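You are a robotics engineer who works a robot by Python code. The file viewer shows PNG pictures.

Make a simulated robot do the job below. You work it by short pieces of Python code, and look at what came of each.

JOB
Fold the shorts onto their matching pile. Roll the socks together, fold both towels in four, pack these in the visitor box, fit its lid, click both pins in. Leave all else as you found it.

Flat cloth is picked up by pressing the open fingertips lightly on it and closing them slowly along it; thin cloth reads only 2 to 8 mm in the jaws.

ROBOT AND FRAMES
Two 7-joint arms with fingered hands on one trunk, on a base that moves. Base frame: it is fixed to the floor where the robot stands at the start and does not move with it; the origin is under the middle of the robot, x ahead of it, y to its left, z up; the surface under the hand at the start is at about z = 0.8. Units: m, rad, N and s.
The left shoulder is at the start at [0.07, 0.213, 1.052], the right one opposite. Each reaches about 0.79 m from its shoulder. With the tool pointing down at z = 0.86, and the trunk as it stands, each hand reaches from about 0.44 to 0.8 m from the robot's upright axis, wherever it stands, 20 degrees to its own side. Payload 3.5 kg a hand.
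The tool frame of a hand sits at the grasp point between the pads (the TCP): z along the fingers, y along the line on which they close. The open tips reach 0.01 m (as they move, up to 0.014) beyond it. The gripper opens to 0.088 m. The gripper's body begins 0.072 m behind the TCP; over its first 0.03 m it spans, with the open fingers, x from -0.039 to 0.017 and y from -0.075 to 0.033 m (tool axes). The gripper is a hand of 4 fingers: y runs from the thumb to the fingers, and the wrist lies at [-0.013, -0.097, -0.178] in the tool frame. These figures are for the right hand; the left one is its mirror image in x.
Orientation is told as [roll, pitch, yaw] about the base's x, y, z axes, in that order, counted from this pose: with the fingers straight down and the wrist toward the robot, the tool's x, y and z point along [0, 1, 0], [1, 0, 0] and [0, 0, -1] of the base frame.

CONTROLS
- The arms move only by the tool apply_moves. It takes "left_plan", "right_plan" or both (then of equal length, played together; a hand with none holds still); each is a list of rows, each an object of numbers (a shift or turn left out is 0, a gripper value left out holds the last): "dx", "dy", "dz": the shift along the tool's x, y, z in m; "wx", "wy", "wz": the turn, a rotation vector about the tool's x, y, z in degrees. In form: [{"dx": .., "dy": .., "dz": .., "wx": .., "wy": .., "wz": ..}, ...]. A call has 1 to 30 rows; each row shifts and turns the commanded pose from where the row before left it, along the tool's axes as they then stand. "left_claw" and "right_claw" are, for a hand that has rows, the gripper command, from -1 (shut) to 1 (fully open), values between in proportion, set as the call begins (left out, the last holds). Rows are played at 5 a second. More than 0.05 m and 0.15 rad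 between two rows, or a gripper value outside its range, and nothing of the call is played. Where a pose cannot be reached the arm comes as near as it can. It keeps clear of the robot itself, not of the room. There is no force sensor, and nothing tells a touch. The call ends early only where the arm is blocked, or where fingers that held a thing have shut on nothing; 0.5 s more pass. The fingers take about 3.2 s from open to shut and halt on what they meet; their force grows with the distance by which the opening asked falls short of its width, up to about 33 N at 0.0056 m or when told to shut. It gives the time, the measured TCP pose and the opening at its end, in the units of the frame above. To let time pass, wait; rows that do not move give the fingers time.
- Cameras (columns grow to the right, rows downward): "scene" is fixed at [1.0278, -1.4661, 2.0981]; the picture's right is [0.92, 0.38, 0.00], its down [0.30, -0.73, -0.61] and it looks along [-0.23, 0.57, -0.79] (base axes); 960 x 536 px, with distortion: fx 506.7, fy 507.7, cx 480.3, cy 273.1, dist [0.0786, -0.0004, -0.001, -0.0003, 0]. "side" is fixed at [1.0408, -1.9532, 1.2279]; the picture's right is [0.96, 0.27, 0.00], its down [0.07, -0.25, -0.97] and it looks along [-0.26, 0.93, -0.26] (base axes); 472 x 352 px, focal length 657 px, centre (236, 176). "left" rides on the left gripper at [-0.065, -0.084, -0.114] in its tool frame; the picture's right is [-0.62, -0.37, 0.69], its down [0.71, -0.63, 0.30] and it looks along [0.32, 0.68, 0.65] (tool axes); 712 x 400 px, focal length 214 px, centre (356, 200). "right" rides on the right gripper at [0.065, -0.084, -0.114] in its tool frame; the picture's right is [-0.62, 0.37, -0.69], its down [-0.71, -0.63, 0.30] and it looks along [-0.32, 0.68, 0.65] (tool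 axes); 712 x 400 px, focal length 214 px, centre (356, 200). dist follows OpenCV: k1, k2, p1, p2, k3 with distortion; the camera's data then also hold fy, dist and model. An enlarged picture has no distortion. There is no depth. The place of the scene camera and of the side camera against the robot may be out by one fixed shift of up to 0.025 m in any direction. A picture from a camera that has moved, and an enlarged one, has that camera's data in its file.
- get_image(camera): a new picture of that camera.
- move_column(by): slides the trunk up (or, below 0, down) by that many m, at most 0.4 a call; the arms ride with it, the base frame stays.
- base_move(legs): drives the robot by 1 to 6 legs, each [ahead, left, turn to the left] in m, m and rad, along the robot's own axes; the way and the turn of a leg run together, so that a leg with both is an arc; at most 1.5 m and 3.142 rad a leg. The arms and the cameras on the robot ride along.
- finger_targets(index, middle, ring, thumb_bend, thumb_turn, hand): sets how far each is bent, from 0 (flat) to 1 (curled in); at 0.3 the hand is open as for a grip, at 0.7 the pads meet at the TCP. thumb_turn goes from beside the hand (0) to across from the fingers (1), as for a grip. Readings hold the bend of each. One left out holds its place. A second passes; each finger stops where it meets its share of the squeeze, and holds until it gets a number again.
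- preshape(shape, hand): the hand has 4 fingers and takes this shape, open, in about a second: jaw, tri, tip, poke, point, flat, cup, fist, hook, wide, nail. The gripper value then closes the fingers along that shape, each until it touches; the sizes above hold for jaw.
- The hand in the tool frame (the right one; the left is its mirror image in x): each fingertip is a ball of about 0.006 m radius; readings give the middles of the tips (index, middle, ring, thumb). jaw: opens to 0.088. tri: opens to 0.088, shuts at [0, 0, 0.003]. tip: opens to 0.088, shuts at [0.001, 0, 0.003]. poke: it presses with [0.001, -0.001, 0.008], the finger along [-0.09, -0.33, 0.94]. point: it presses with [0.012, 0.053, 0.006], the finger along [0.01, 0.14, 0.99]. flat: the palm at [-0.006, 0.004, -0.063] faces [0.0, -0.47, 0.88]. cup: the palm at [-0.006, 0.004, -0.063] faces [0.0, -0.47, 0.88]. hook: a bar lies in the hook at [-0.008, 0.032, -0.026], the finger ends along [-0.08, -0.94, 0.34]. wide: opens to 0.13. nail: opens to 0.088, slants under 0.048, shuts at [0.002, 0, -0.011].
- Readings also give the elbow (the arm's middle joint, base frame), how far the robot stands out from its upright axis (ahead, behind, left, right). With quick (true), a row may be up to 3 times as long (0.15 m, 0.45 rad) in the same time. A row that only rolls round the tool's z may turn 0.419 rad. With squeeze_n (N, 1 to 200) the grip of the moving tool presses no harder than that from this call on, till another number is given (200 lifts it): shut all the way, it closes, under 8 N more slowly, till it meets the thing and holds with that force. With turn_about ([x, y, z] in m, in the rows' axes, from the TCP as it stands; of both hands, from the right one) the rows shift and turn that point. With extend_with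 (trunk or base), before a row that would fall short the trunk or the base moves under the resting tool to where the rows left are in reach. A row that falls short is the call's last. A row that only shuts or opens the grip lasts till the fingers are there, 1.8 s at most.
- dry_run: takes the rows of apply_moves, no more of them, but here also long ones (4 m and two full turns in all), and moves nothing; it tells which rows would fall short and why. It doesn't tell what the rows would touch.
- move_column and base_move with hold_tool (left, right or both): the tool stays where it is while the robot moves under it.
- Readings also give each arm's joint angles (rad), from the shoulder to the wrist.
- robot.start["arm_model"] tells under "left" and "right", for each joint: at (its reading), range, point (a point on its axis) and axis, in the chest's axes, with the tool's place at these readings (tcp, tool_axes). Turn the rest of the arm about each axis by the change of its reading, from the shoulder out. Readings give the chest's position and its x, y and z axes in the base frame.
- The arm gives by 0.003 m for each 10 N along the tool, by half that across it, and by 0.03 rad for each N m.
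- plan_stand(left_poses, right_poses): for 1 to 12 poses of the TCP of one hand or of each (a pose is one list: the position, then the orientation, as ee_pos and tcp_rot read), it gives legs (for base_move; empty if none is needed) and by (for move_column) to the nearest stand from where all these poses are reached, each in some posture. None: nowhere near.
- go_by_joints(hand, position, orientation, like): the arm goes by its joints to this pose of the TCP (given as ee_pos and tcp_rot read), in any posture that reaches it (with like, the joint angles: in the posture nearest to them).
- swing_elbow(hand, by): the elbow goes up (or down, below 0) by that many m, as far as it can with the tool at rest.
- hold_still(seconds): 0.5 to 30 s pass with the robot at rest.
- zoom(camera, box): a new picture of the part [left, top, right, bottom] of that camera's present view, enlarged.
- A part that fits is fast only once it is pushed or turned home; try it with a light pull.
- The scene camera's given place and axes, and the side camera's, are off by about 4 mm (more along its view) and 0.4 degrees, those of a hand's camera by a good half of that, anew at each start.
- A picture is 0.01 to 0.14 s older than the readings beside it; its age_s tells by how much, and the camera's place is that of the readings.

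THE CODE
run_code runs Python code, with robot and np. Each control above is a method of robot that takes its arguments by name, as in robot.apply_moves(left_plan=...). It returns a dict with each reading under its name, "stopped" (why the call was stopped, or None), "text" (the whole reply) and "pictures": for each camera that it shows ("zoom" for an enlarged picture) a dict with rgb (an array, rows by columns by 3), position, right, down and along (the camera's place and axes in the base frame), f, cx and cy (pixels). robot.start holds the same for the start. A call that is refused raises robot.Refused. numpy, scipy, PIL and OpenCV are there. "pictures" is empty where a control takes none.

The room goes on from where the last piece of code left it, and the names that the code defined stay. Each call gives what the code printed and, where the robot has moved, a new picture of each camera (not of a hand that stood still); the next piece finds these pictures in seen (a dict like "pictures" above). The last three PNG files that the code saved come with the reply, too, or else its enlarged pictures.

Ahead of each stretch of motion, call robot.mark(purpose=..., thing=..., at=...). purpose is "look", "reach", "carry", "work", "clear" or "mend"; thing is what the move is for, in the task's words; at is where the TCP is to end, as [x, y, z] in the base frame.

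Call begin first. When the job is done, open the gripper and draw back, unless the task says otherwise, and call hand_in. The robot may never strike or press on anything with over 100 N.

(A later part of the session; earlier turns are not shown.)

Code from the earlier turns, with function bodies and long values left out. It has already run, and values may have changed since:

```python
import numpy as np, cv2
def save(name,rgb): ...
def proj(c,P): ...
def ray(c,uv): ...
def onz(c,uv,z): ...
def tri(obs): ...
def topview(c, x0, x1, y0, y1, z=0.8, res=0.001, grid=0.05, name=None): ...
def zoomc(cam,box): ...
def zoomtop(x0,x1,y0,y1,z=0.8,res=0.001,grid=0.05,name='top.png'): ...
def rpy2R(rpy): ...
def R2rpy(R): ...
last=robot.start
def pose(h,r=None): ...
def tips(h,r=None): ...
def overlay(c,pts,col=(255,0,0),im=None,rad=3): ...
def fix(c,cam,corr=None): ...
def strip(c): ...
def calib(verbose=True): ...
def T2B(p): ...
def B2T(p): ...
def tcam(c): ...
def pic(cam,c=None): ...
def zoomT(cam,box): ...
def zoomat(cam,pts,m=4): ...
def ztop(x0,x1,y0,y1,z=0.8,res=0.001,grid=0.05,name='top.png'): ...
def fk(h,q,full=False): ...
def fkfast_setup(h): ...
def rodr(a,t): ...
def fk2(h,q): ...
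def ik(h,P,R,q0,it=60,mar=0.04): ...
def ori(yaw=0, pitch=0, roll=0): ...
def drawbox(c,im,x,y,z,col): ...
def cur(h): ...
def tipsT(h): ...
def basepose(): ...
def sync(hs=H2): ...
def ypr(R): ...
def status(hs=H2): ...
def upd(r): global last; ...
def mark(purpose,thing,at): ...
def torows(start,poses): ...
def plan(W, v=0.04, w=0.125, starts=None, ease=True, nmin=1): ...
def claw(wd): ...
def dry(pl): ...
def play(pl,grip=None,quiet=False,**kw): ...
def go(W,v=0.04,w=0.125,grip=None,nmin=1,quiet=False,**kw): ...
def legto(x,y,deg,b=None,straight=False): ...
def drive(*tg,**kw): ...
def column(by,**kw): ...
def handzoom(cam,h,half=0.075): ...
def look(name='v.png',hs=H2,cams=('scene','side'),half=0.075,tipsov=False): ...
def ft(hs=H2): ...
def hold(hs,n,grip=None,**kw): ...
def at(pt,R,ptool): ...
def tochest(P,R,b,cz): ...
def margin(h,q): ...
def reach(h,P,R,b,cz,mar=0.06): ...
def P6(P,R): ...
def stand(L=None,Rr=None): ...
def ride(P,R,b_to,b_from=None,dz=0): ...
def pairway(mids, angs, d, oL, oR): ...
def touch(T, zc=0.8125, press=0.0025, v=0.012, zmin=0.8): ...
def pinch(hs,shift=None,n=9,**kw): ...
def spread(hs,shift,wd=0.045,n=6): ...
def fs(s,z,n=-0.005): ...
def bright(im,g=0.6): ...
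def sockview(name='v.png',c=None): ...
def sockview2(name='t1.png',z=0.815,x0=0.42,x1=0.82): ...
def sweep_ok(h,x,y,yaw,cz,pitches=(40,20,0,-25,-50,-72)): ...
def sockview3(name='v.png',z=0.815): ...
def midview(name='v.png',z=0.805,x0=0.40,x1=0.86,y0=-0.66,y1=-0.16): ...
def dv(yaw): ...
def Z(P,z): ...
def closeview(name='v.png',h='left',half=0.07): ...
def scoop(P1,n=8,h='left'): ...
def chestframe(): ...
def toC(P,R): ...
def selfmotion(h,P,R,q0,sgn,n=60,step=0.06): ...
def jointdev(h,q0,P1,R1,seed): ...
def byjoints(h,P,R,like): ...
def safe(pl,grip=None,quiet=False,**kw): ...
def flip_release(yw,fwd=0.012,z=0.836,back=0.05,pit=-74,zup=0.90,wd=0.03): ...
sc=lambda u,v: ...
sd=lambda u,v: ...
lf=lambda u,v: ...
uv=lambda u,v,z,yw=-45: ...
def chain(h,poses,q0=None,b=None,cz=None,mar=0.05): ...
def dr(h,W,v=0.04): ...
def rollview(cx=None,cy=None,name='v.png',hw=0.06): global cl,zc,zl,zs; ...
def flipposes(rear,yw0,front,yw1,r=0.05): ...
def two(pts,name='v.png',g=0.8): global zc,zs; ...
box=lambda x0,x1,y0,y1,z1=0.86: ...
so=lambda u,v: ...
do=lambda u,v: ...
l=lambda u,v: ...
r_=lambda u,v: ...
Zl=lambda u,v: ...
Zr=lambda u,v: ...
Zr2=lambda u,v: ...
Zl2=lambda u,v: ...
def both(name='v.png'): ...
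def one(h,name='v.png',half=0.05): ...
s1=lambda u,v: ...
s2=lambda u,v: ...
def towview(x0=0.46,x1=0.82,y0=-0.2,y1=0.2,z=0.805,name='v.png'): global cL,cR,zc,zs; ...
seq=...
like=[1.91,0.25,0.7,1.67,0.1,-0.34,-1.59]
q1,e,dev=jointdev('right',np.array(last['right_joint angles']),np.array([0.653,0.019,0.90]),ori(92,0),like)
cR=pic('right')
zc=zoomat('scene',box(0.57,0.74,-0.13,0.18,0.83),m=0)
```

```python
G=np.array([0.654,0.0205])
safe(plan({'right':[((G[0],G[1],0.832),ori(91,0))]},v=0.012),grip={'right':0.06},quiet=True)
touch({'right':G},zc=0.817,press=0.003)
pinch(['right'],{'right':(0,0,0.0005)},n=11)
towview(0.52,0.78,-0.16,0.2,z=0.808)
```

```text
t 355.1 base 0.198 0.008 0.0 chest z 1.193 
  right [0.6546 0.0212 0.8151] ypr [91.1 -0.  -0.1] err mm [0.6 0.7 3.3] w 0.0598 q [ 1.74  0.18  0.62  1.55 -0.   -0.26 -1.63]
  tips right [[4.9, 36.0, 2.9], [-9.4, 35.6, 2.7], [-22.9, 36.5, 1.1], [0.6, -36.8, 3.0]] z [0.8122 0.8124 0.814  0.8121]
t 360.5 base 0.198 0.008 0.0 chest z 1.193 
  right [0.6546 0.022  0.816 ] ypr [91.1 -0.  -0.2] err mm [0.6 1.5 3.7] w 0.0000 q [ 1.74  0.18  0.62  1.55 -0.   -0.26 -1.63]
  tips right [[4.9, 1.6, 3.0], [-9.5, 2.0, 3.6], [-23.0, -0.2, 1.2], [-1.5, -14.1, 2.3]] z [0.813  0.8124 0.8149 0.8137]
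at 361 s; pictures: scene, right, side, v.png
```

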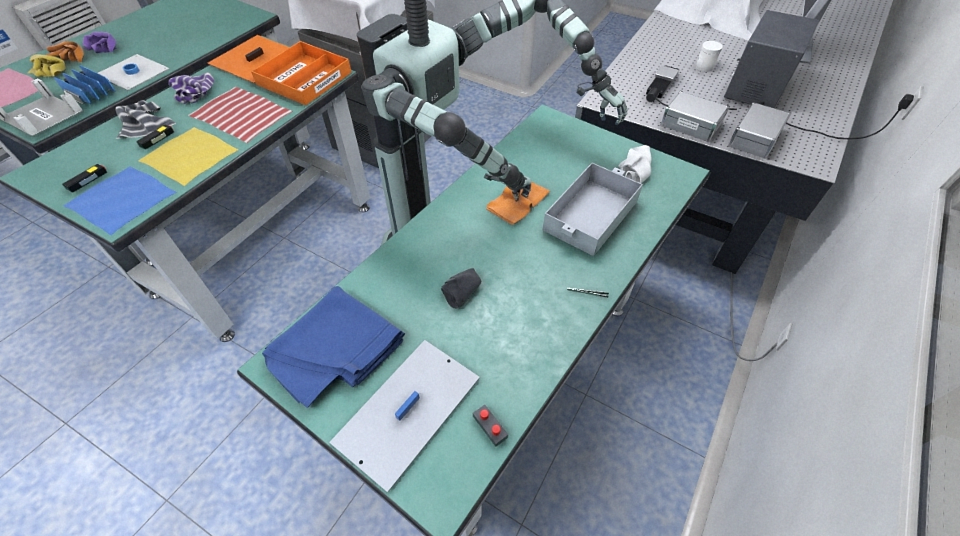

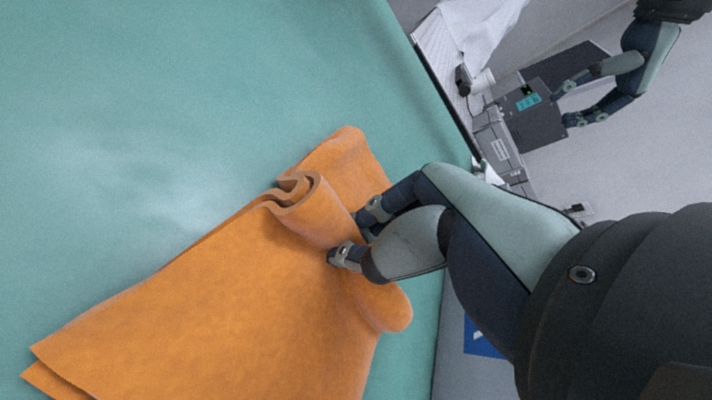

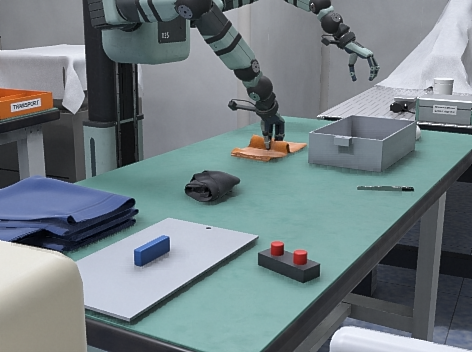

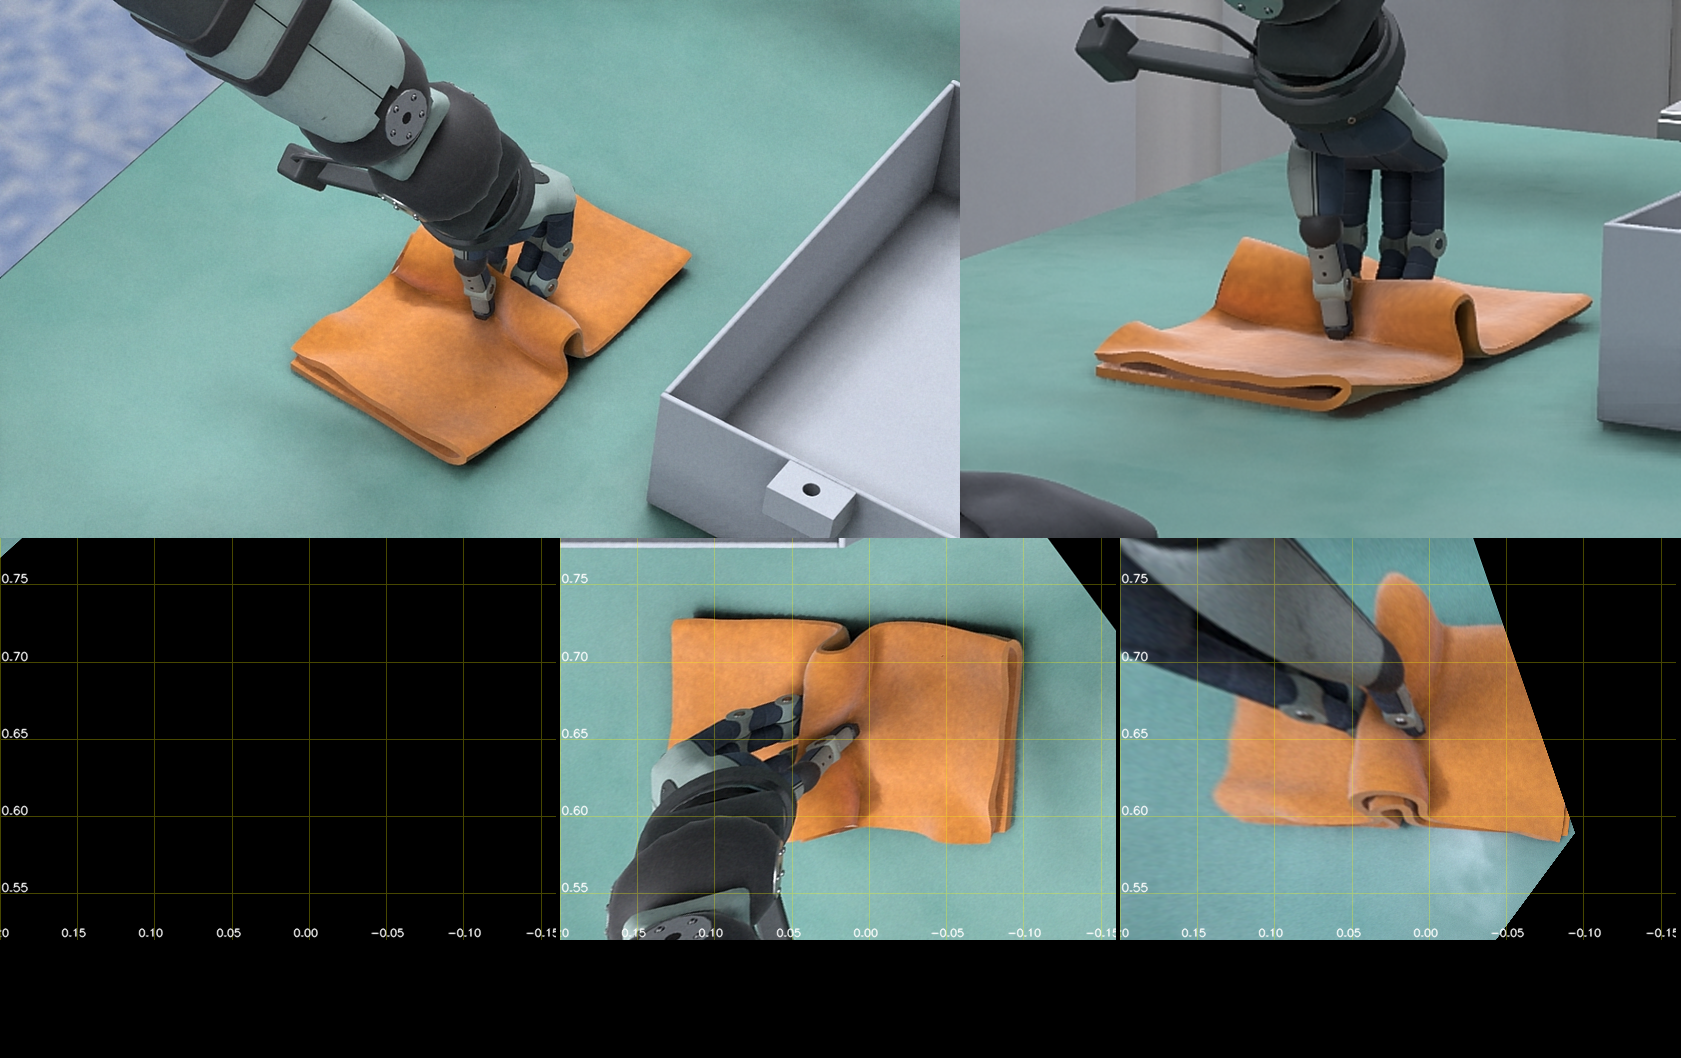

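```python
mark('work','orange towel',[0.654,-0.125,0.83])
safe(plan({'right':[((0.654,0.018,0.85),ori(91,2)),((0.654,0.0,0.90),ori(91,6)),((0.654,-0.015,0.935),ori(91,10))]},v=0.014)); ft(['right'])
zc,zs=two([[x,y,z] for x in(0.57,0.74) for y in(-0.08,0.08) for z in(0.8,0.98)],'v.png')
```

```text
t 363.3 base 0.198 0.008 0.0 chest z 1.194 
  right [ 0.6542 -0.0146  0.9358] ypr [91.1 10.1  0.1] err mm [0.2 0.4 0.8] w 0.0000 q [ 2.    0.46  0.64  1.79 -0.06 -0.41 -1.63]
  tips right [[4.8, 2.3, 4.6], [-9.8, 3.3, 4.1], [-23.0, -0.2, 1.2], [-1.3, -12.8, 3.4]] z [0.9317 0.9323 0.9345 0.9302]
at 364 s; pictures: scene, right, side, v.png
```

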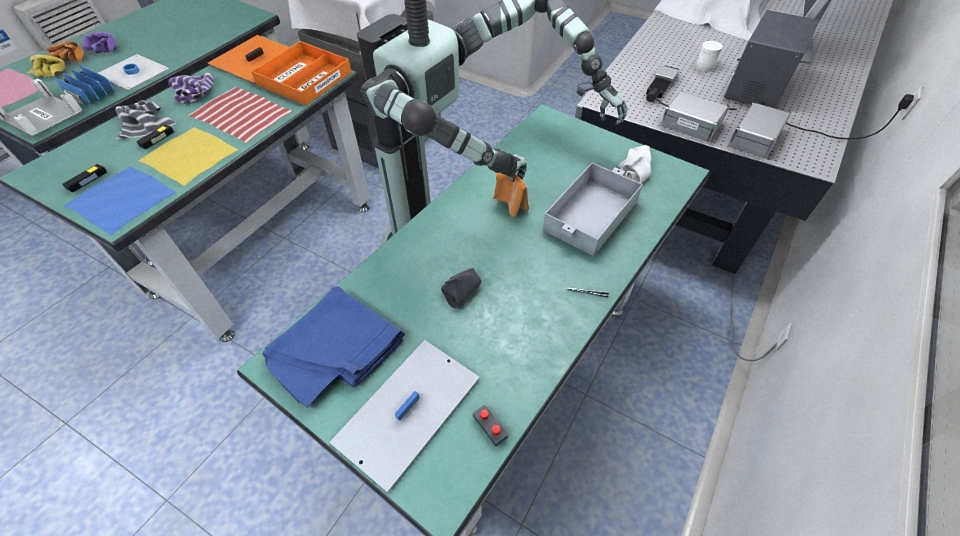

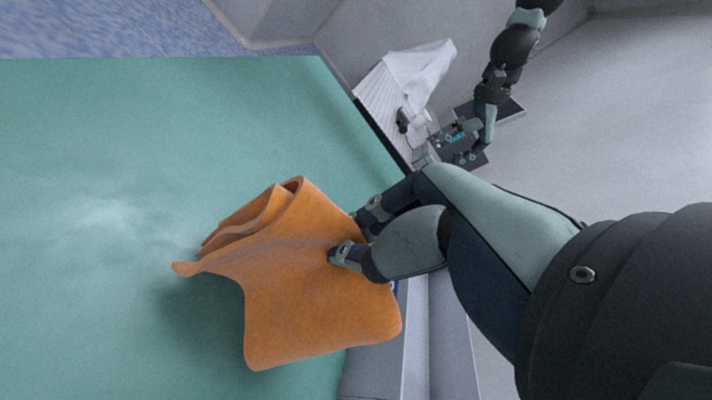

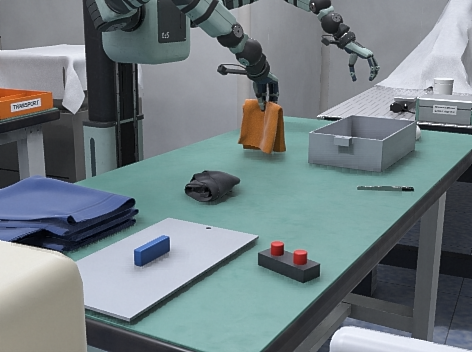

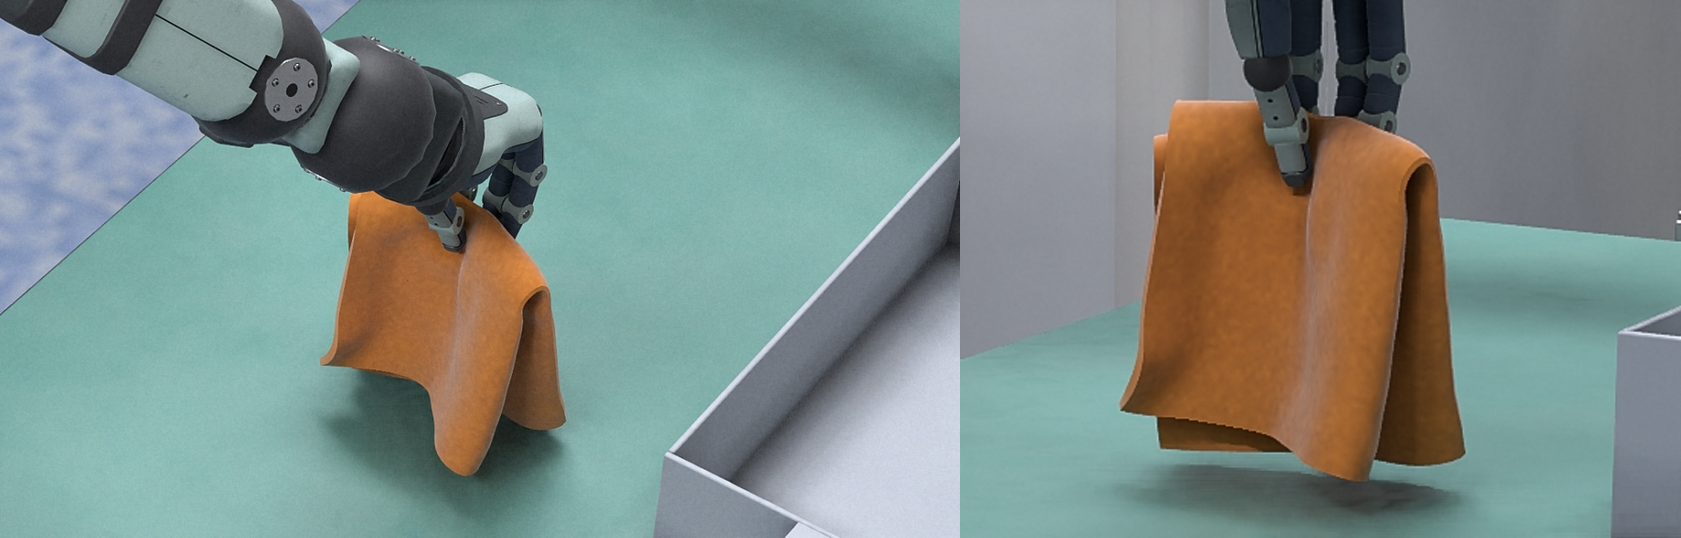

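```python
safe(plan({'right':[((0.654,-0.03,0.925),ori(91,30)),((0.654,-0.05,0.912),ori(91,44))]},v=0.012))
zc,zs=two([[x,y,z] for x in(0.57,0.74) for y in(-0.10,0.06) for z in(0.8,0.96)],'v.png')
```

```text
t 367.0 base 0.198 0.008 0.0 chest z 1.194 
  right [ 0.6541 -0.0501  0.9124] ypr [91.1 44.1 -0.1] err mm [ 0.1 -0.1  0.4] w 0.0000 q [ 1.5   0.73  0.78  1.54 -0.6  -0.75 -1.76]
at 367 s; pictures: scene, right, side, v.png
```

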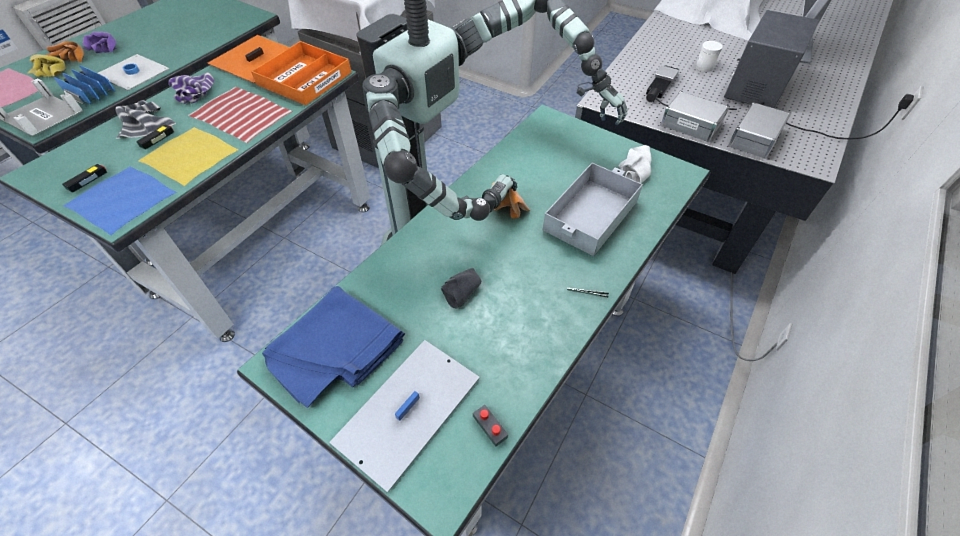

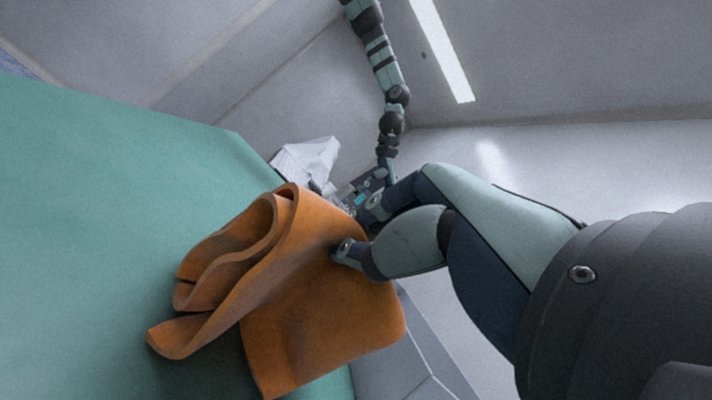

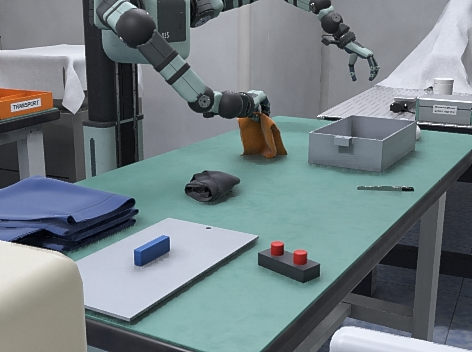

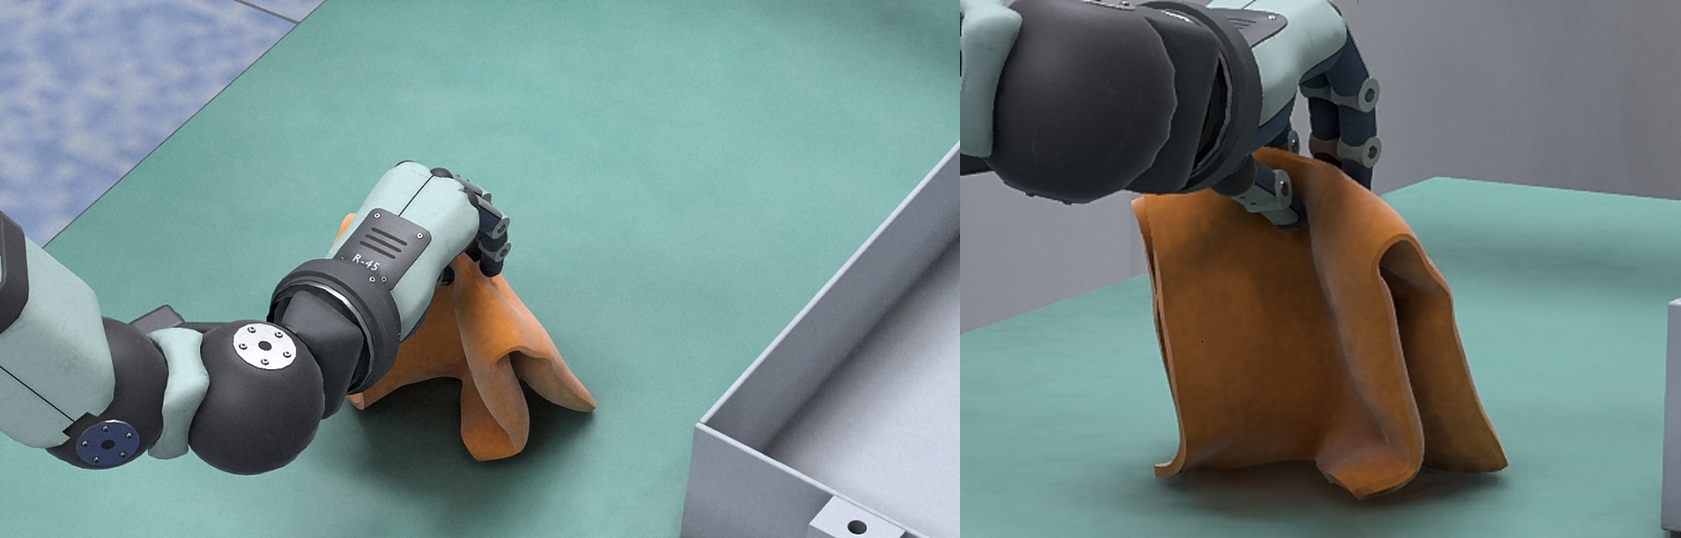

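```python
safe(plan({'right':[((0.652,-0.062,0.921),ori(91,44)),((0.650,-0.09,0.913),ori(91,44)),((0.648,-0.125,0.892),ori(91,42))]},v=0.012))
zc,zs=two([[x,y,z] for x in(0.57,0.74) for y in(-0.15,0.0) for z in(0.8,0.93)],'v.png')
```

```text
t 370.0 base 0.198 0.008 0.0 chest z 1.193 
  right [ 0.6477 -0.1242  0.892 ] ypr [91.3 42.3 -0.3] err mm [-0.3  0.8  0. ] w 0.0000 q [ 1.49  0.85  0.71  1.46 -0.65 -0.92 -1.77]
at 370 s; pictures: scene, right, side, v.png
```

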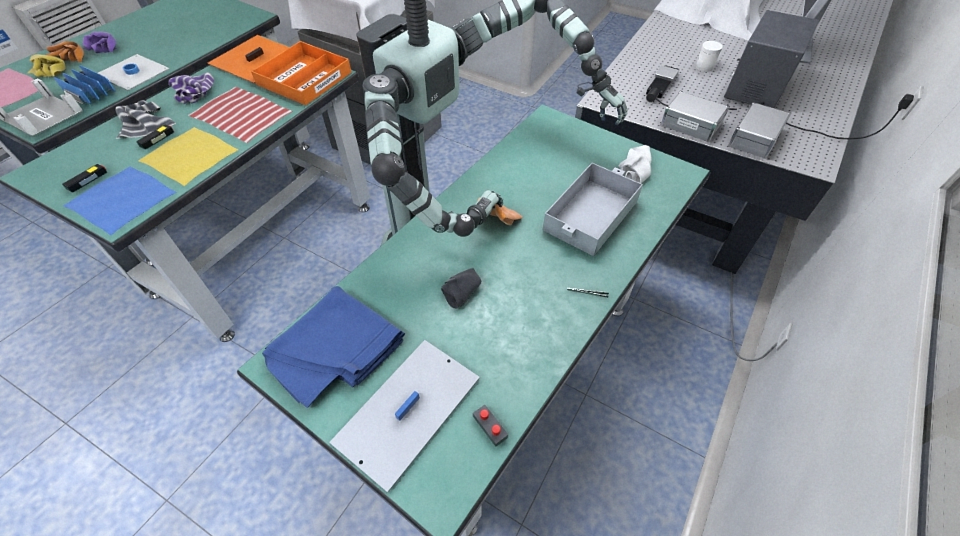

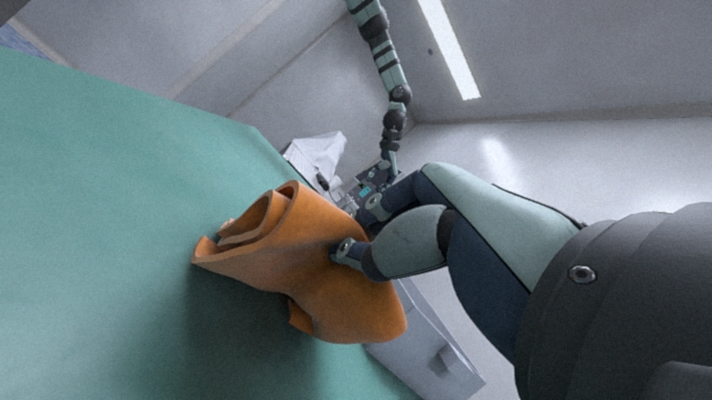

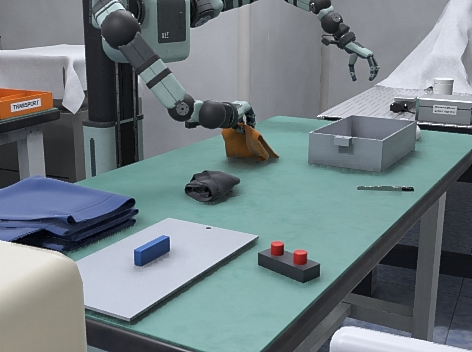

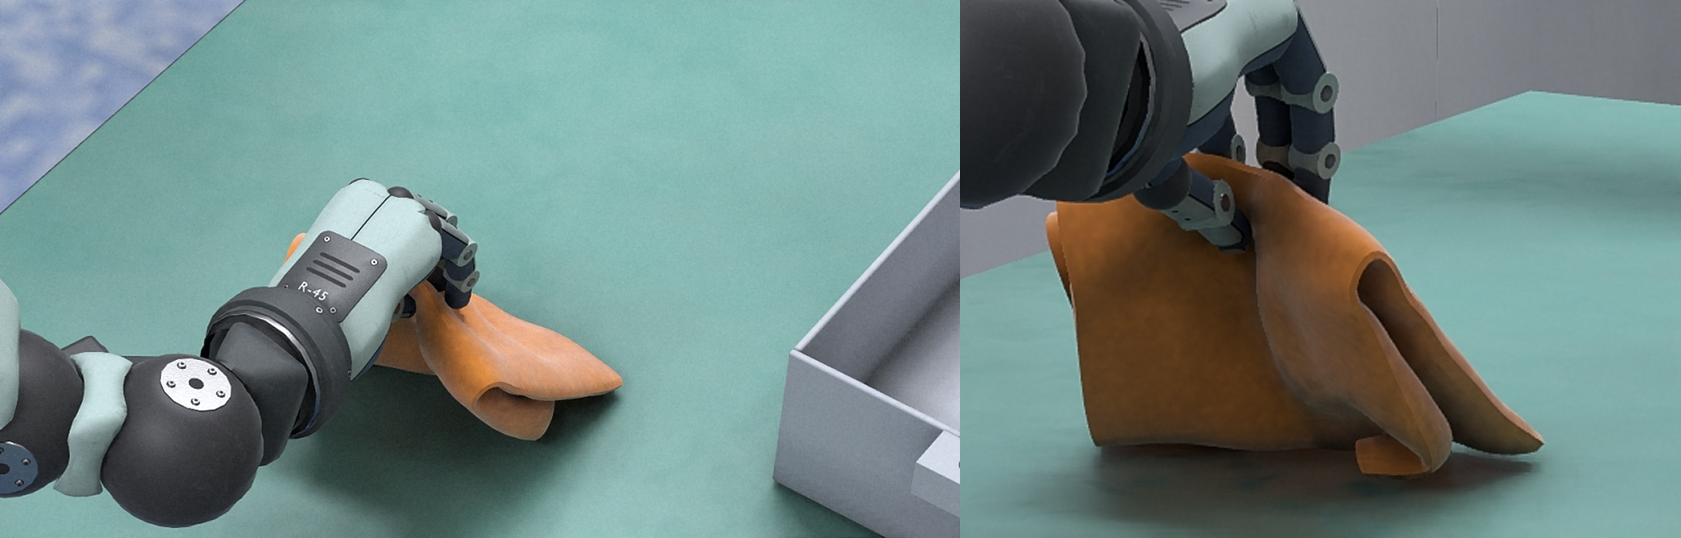

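```python
mark('mend','orange towel',[0.645,-0.16,0.945])
safe(plan({'right':[((0.646,-0.148,0.922),ori(91,20)),((0.645,-0.165,0.945),ori(91,-22))]},v=0.014))
zc,zs=two([[x,y,z] for x in(0.57,0.74) for y in(-0.23,-0.10) for z in(0.8,0.97)],'v.png')
```

```text
t 372.9 base 0.198 0.008 0.0 chest z 1.192 
  right [ 0.6448 -0.1641  0.9446] ypr [ 91.  -21.7  -0.3] err mm [-0.2  0.9 -0.4] w 0.0000 q [ 2.35  0.31  0.33  1.91  0.2  -0.48 -1.66]
at 373 s; pictures: scene, right, side, v.png
```

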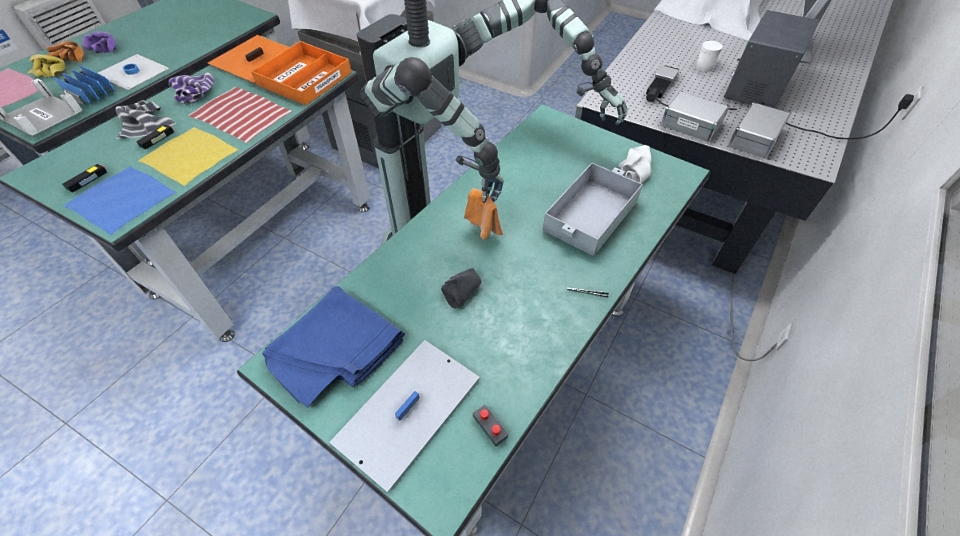

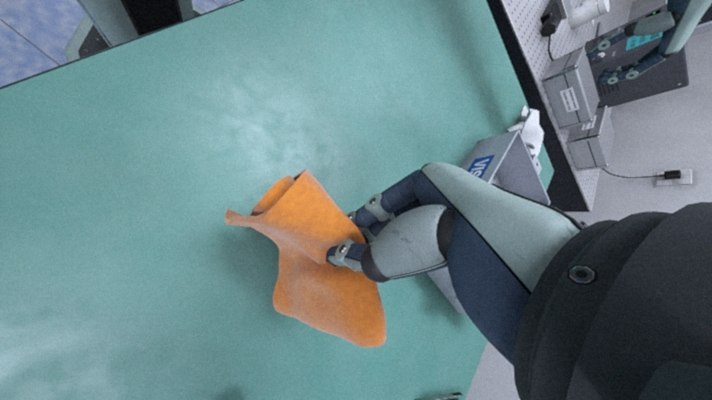

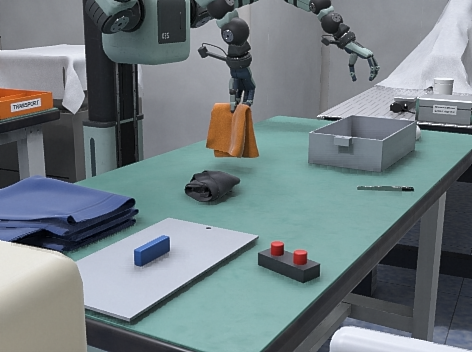

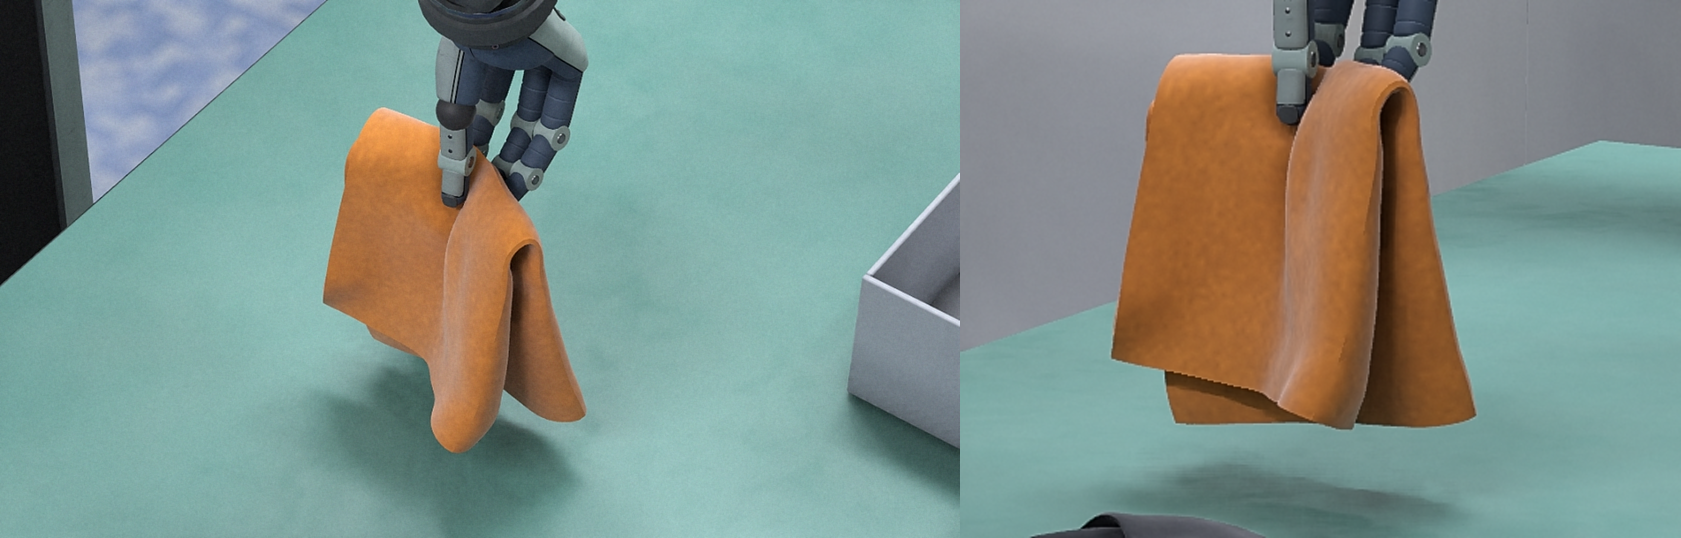

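```python
for n,L in dict(Ffar=[s1(585,416),s2(1475,416)],Fnear=[s1(371,336),s2(1174,422)],Tnear=[s1(324,302),s2(1112,357)],Tfar=[s1(462,452),s2(1340,428)],apexFar=[s1(526,238),s2(1397,82)]).items():
    P,r=tri(L); print(n,P.round(4),np.round(r,4))
```

```text
Ffar [ 0.7256 -0.1744  0.8354] [0.0004 0.0004]
Fnear [ 0.5958 -0.1806  0.8182] [0.0003 0.0003]
Tnear [ 0.5776 -0.1964  0.8451] [0.0007 0.0007]
Tfar [ 0.6957 -0.2323  0.8395] [0.0031 0.0031]
apexFar [ 0.7027 -0.1977  0.964 ] [0.0001 0.0001]
at 373 s; pictures: none, as the robot has not moved
```

```python
D1=[((0.645,-0.155,0.932),ori(91,-36)),((0.645,-0.11,0.908),ori(91,-42)),((0.645,-0.072,0.882),ori(91,-47))]
D2=[((0.645,-0.025,0.834),ori(91,-55))]
dr('right',D1+D2+[((0.645,0.025,0.85),ori(91,-46))])
mark('work','orange towel',D2[0][0])
safe(plan({'right':D1},v=0.013))
zc,zs=two([[x,y,z] for x in(0.57,0.74) for y in(-0.18,-0.03) for z in(0.8,0.92)],'v.png')
```

```text
9 every row is in reach
right fingertips at the last pose, as now bent (base frame): [[0.626, -0.135, 0.846], [0.641, -0.139, 0.846], [0.653, -0.142, 0.853], [0.628, -0.147, 0.858]]
t 377.0 base 0.198 0.008 0.0 chest z 1.192 
  right [ 0.6448 -0.0716  0.8812] ypr [ 90.5 -46.9  -0.5] err mm [-0.2  0.4 -0.8] w 0.0000 q [ 2.09 -0.25  0.51  1.61  0.55 -0.5  -1.37]
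at 377 s; pictures: scene, right, side, v.png
```

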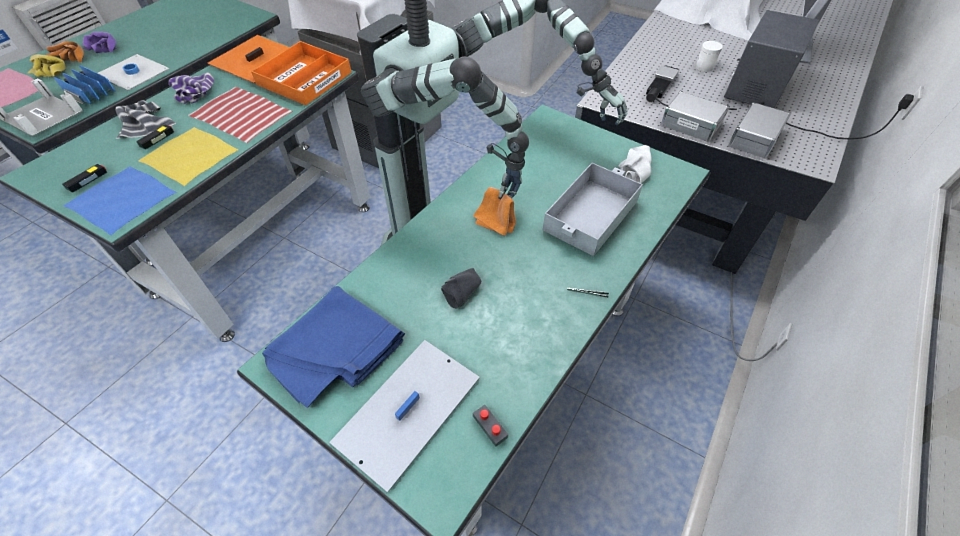

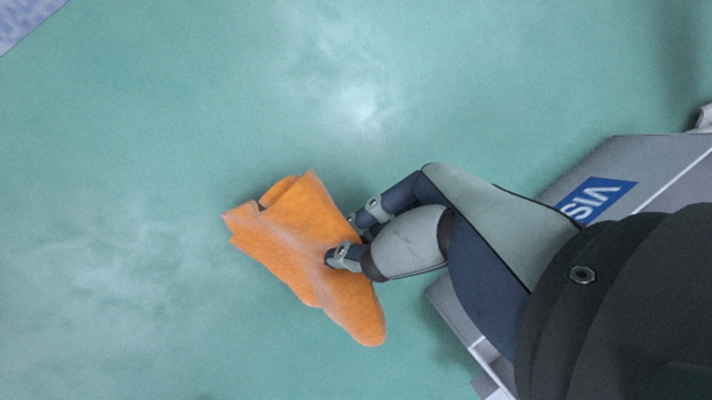

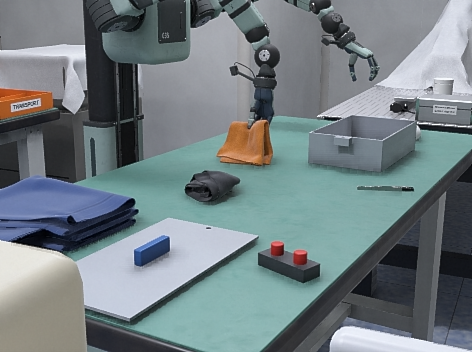

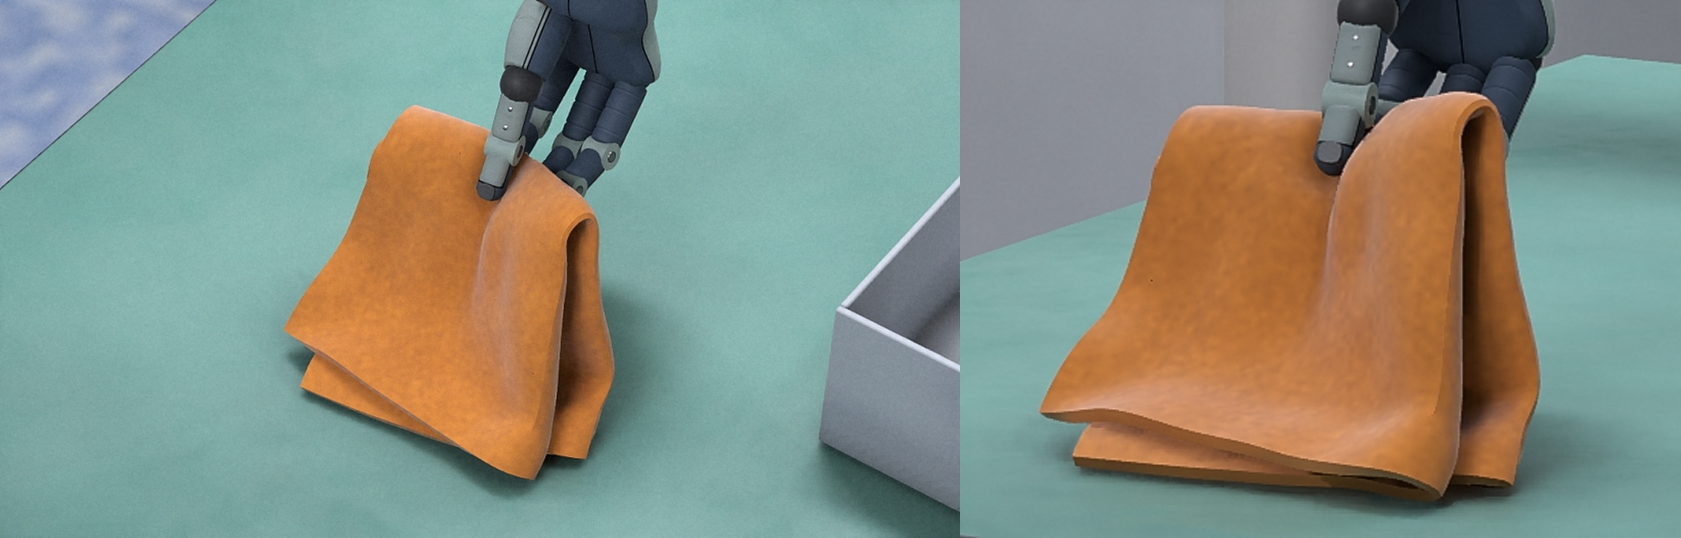

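```python
safe(plan({'right':[((0.647,-0.045,0.858),ori(91,-51)),((0.648,-0.02,0.834),ori(91,-55))]},v=0.011))
zc,zs=two([[x,y,z] for x in(0.57,0.74) for y in(-0.15,0.02) for z in(0.8,0.88)],'v.png')
save('t.png',topview(zc,0.54,0.76,-0.18,0.05,z=0.81,res=0.0004,grid=0.02))
```

```text
t 380.5 base 0.198 0.008 0.0 chest z 1.194 
  right [ 0.6483 -0.0197  0.8339] ypr [ 90.9 -54.9  -0.3] err mm [ 0.3  0.3 -0.1] w 0.0000 q [ 1.67 -0.39  0.77  1.06  1.18 -0.42 -1.72]
at 380 s; pictures: scene, right, side, v.png, t.png
```

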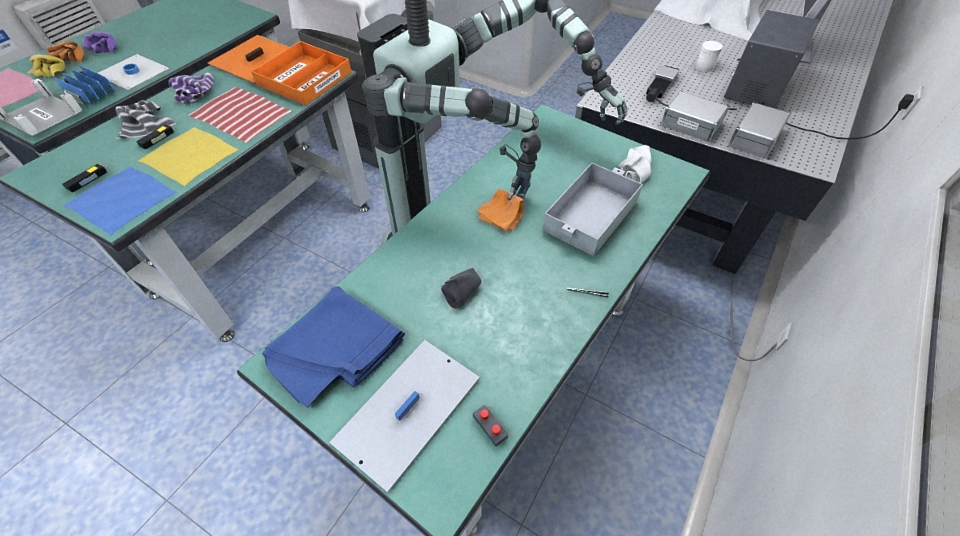

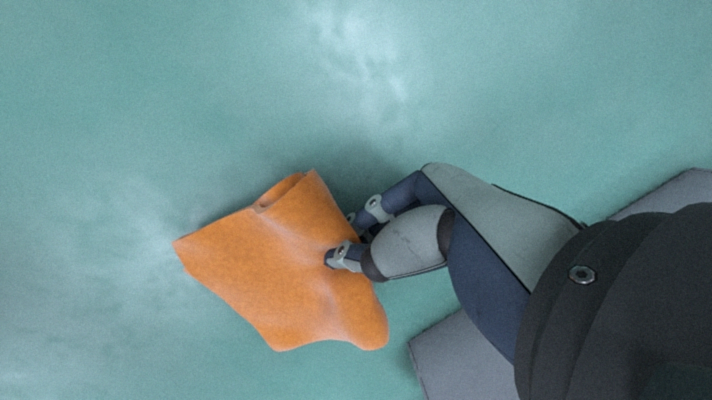

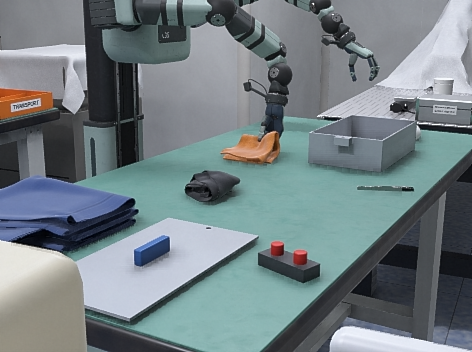

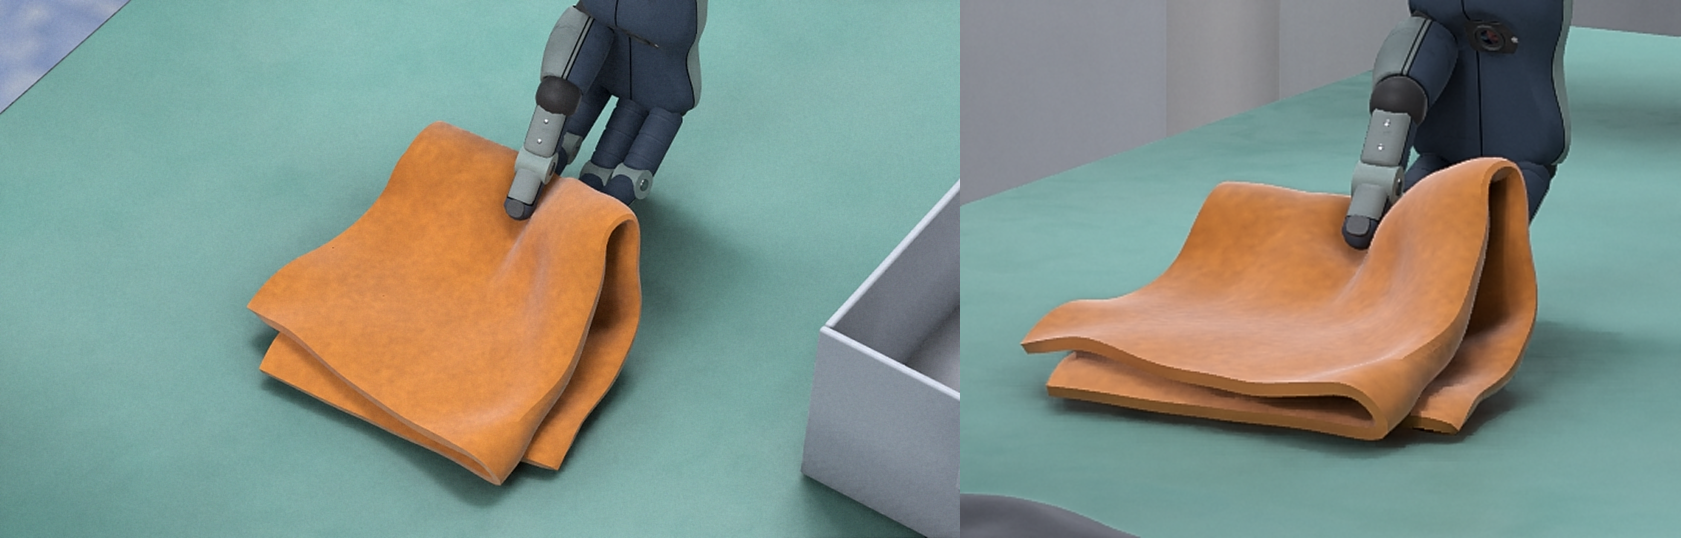

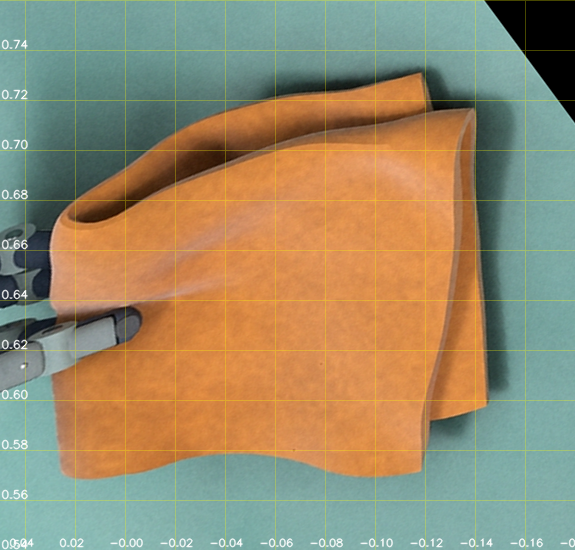

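```python
E=[((0.652,0.005,0.829),ori(91,-56))]
dr('right',E+[((0.652,0.05,0.845),ori(88,-45)),((0.652,0.055,0.89),ori(85,-30))])
safe(plan({'right':E},v=0.007))
zc,zs=two([[x,y,z] for x in(0.57,0.74) for y in(-0.14,0.03) for z in(0.8,0.88)],'v.png')
save('t.png',topview(zc,0.54,0.76,-0.18,0.05,z=0.81,res=0.0004,grid=0.02))
```

```text
6 right hand would fall short: row 1, 2 (row 1: joint 2, 5 at its end (1 is at the shoulder); short by 0.006 m and 0.0 rad; another posture of the arm reaches the last pose; with extend_with the robot looks for a place from which the rows are in reach)
right fingertips at the last pose, as now bent (base frame): [[0.64, -0.108, 0.888], [0.654, -0.113, 0.888], [0.665, -0.119, 0.895], [0.64, -0.123, 0.895]]
NOT PLAYED: right hand would fall short: row 4 (row 4: joint 2, 5 at its end (1 is at the shoulder); short by 0.008 m and 0.017 rad; no clear posture reaches the last pose from here; it does with the base 0.1 m ahead and 0.0 to the left; it does with the tool turned by [0.209, 0.052, -0.157] rad about the base axes; with extend_with the robot looks for a place from which the rows are in reach)
right fingertips at the last pose, as now bent (base frame): [[0.628, -0.158, 0.827], [0.643, -0.161, 0.828], [0.655, -0.163, 0.835], [0.631, -0.169, 0.84]]
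at 380 s; pictures: scene, side, v.png, t.png
```

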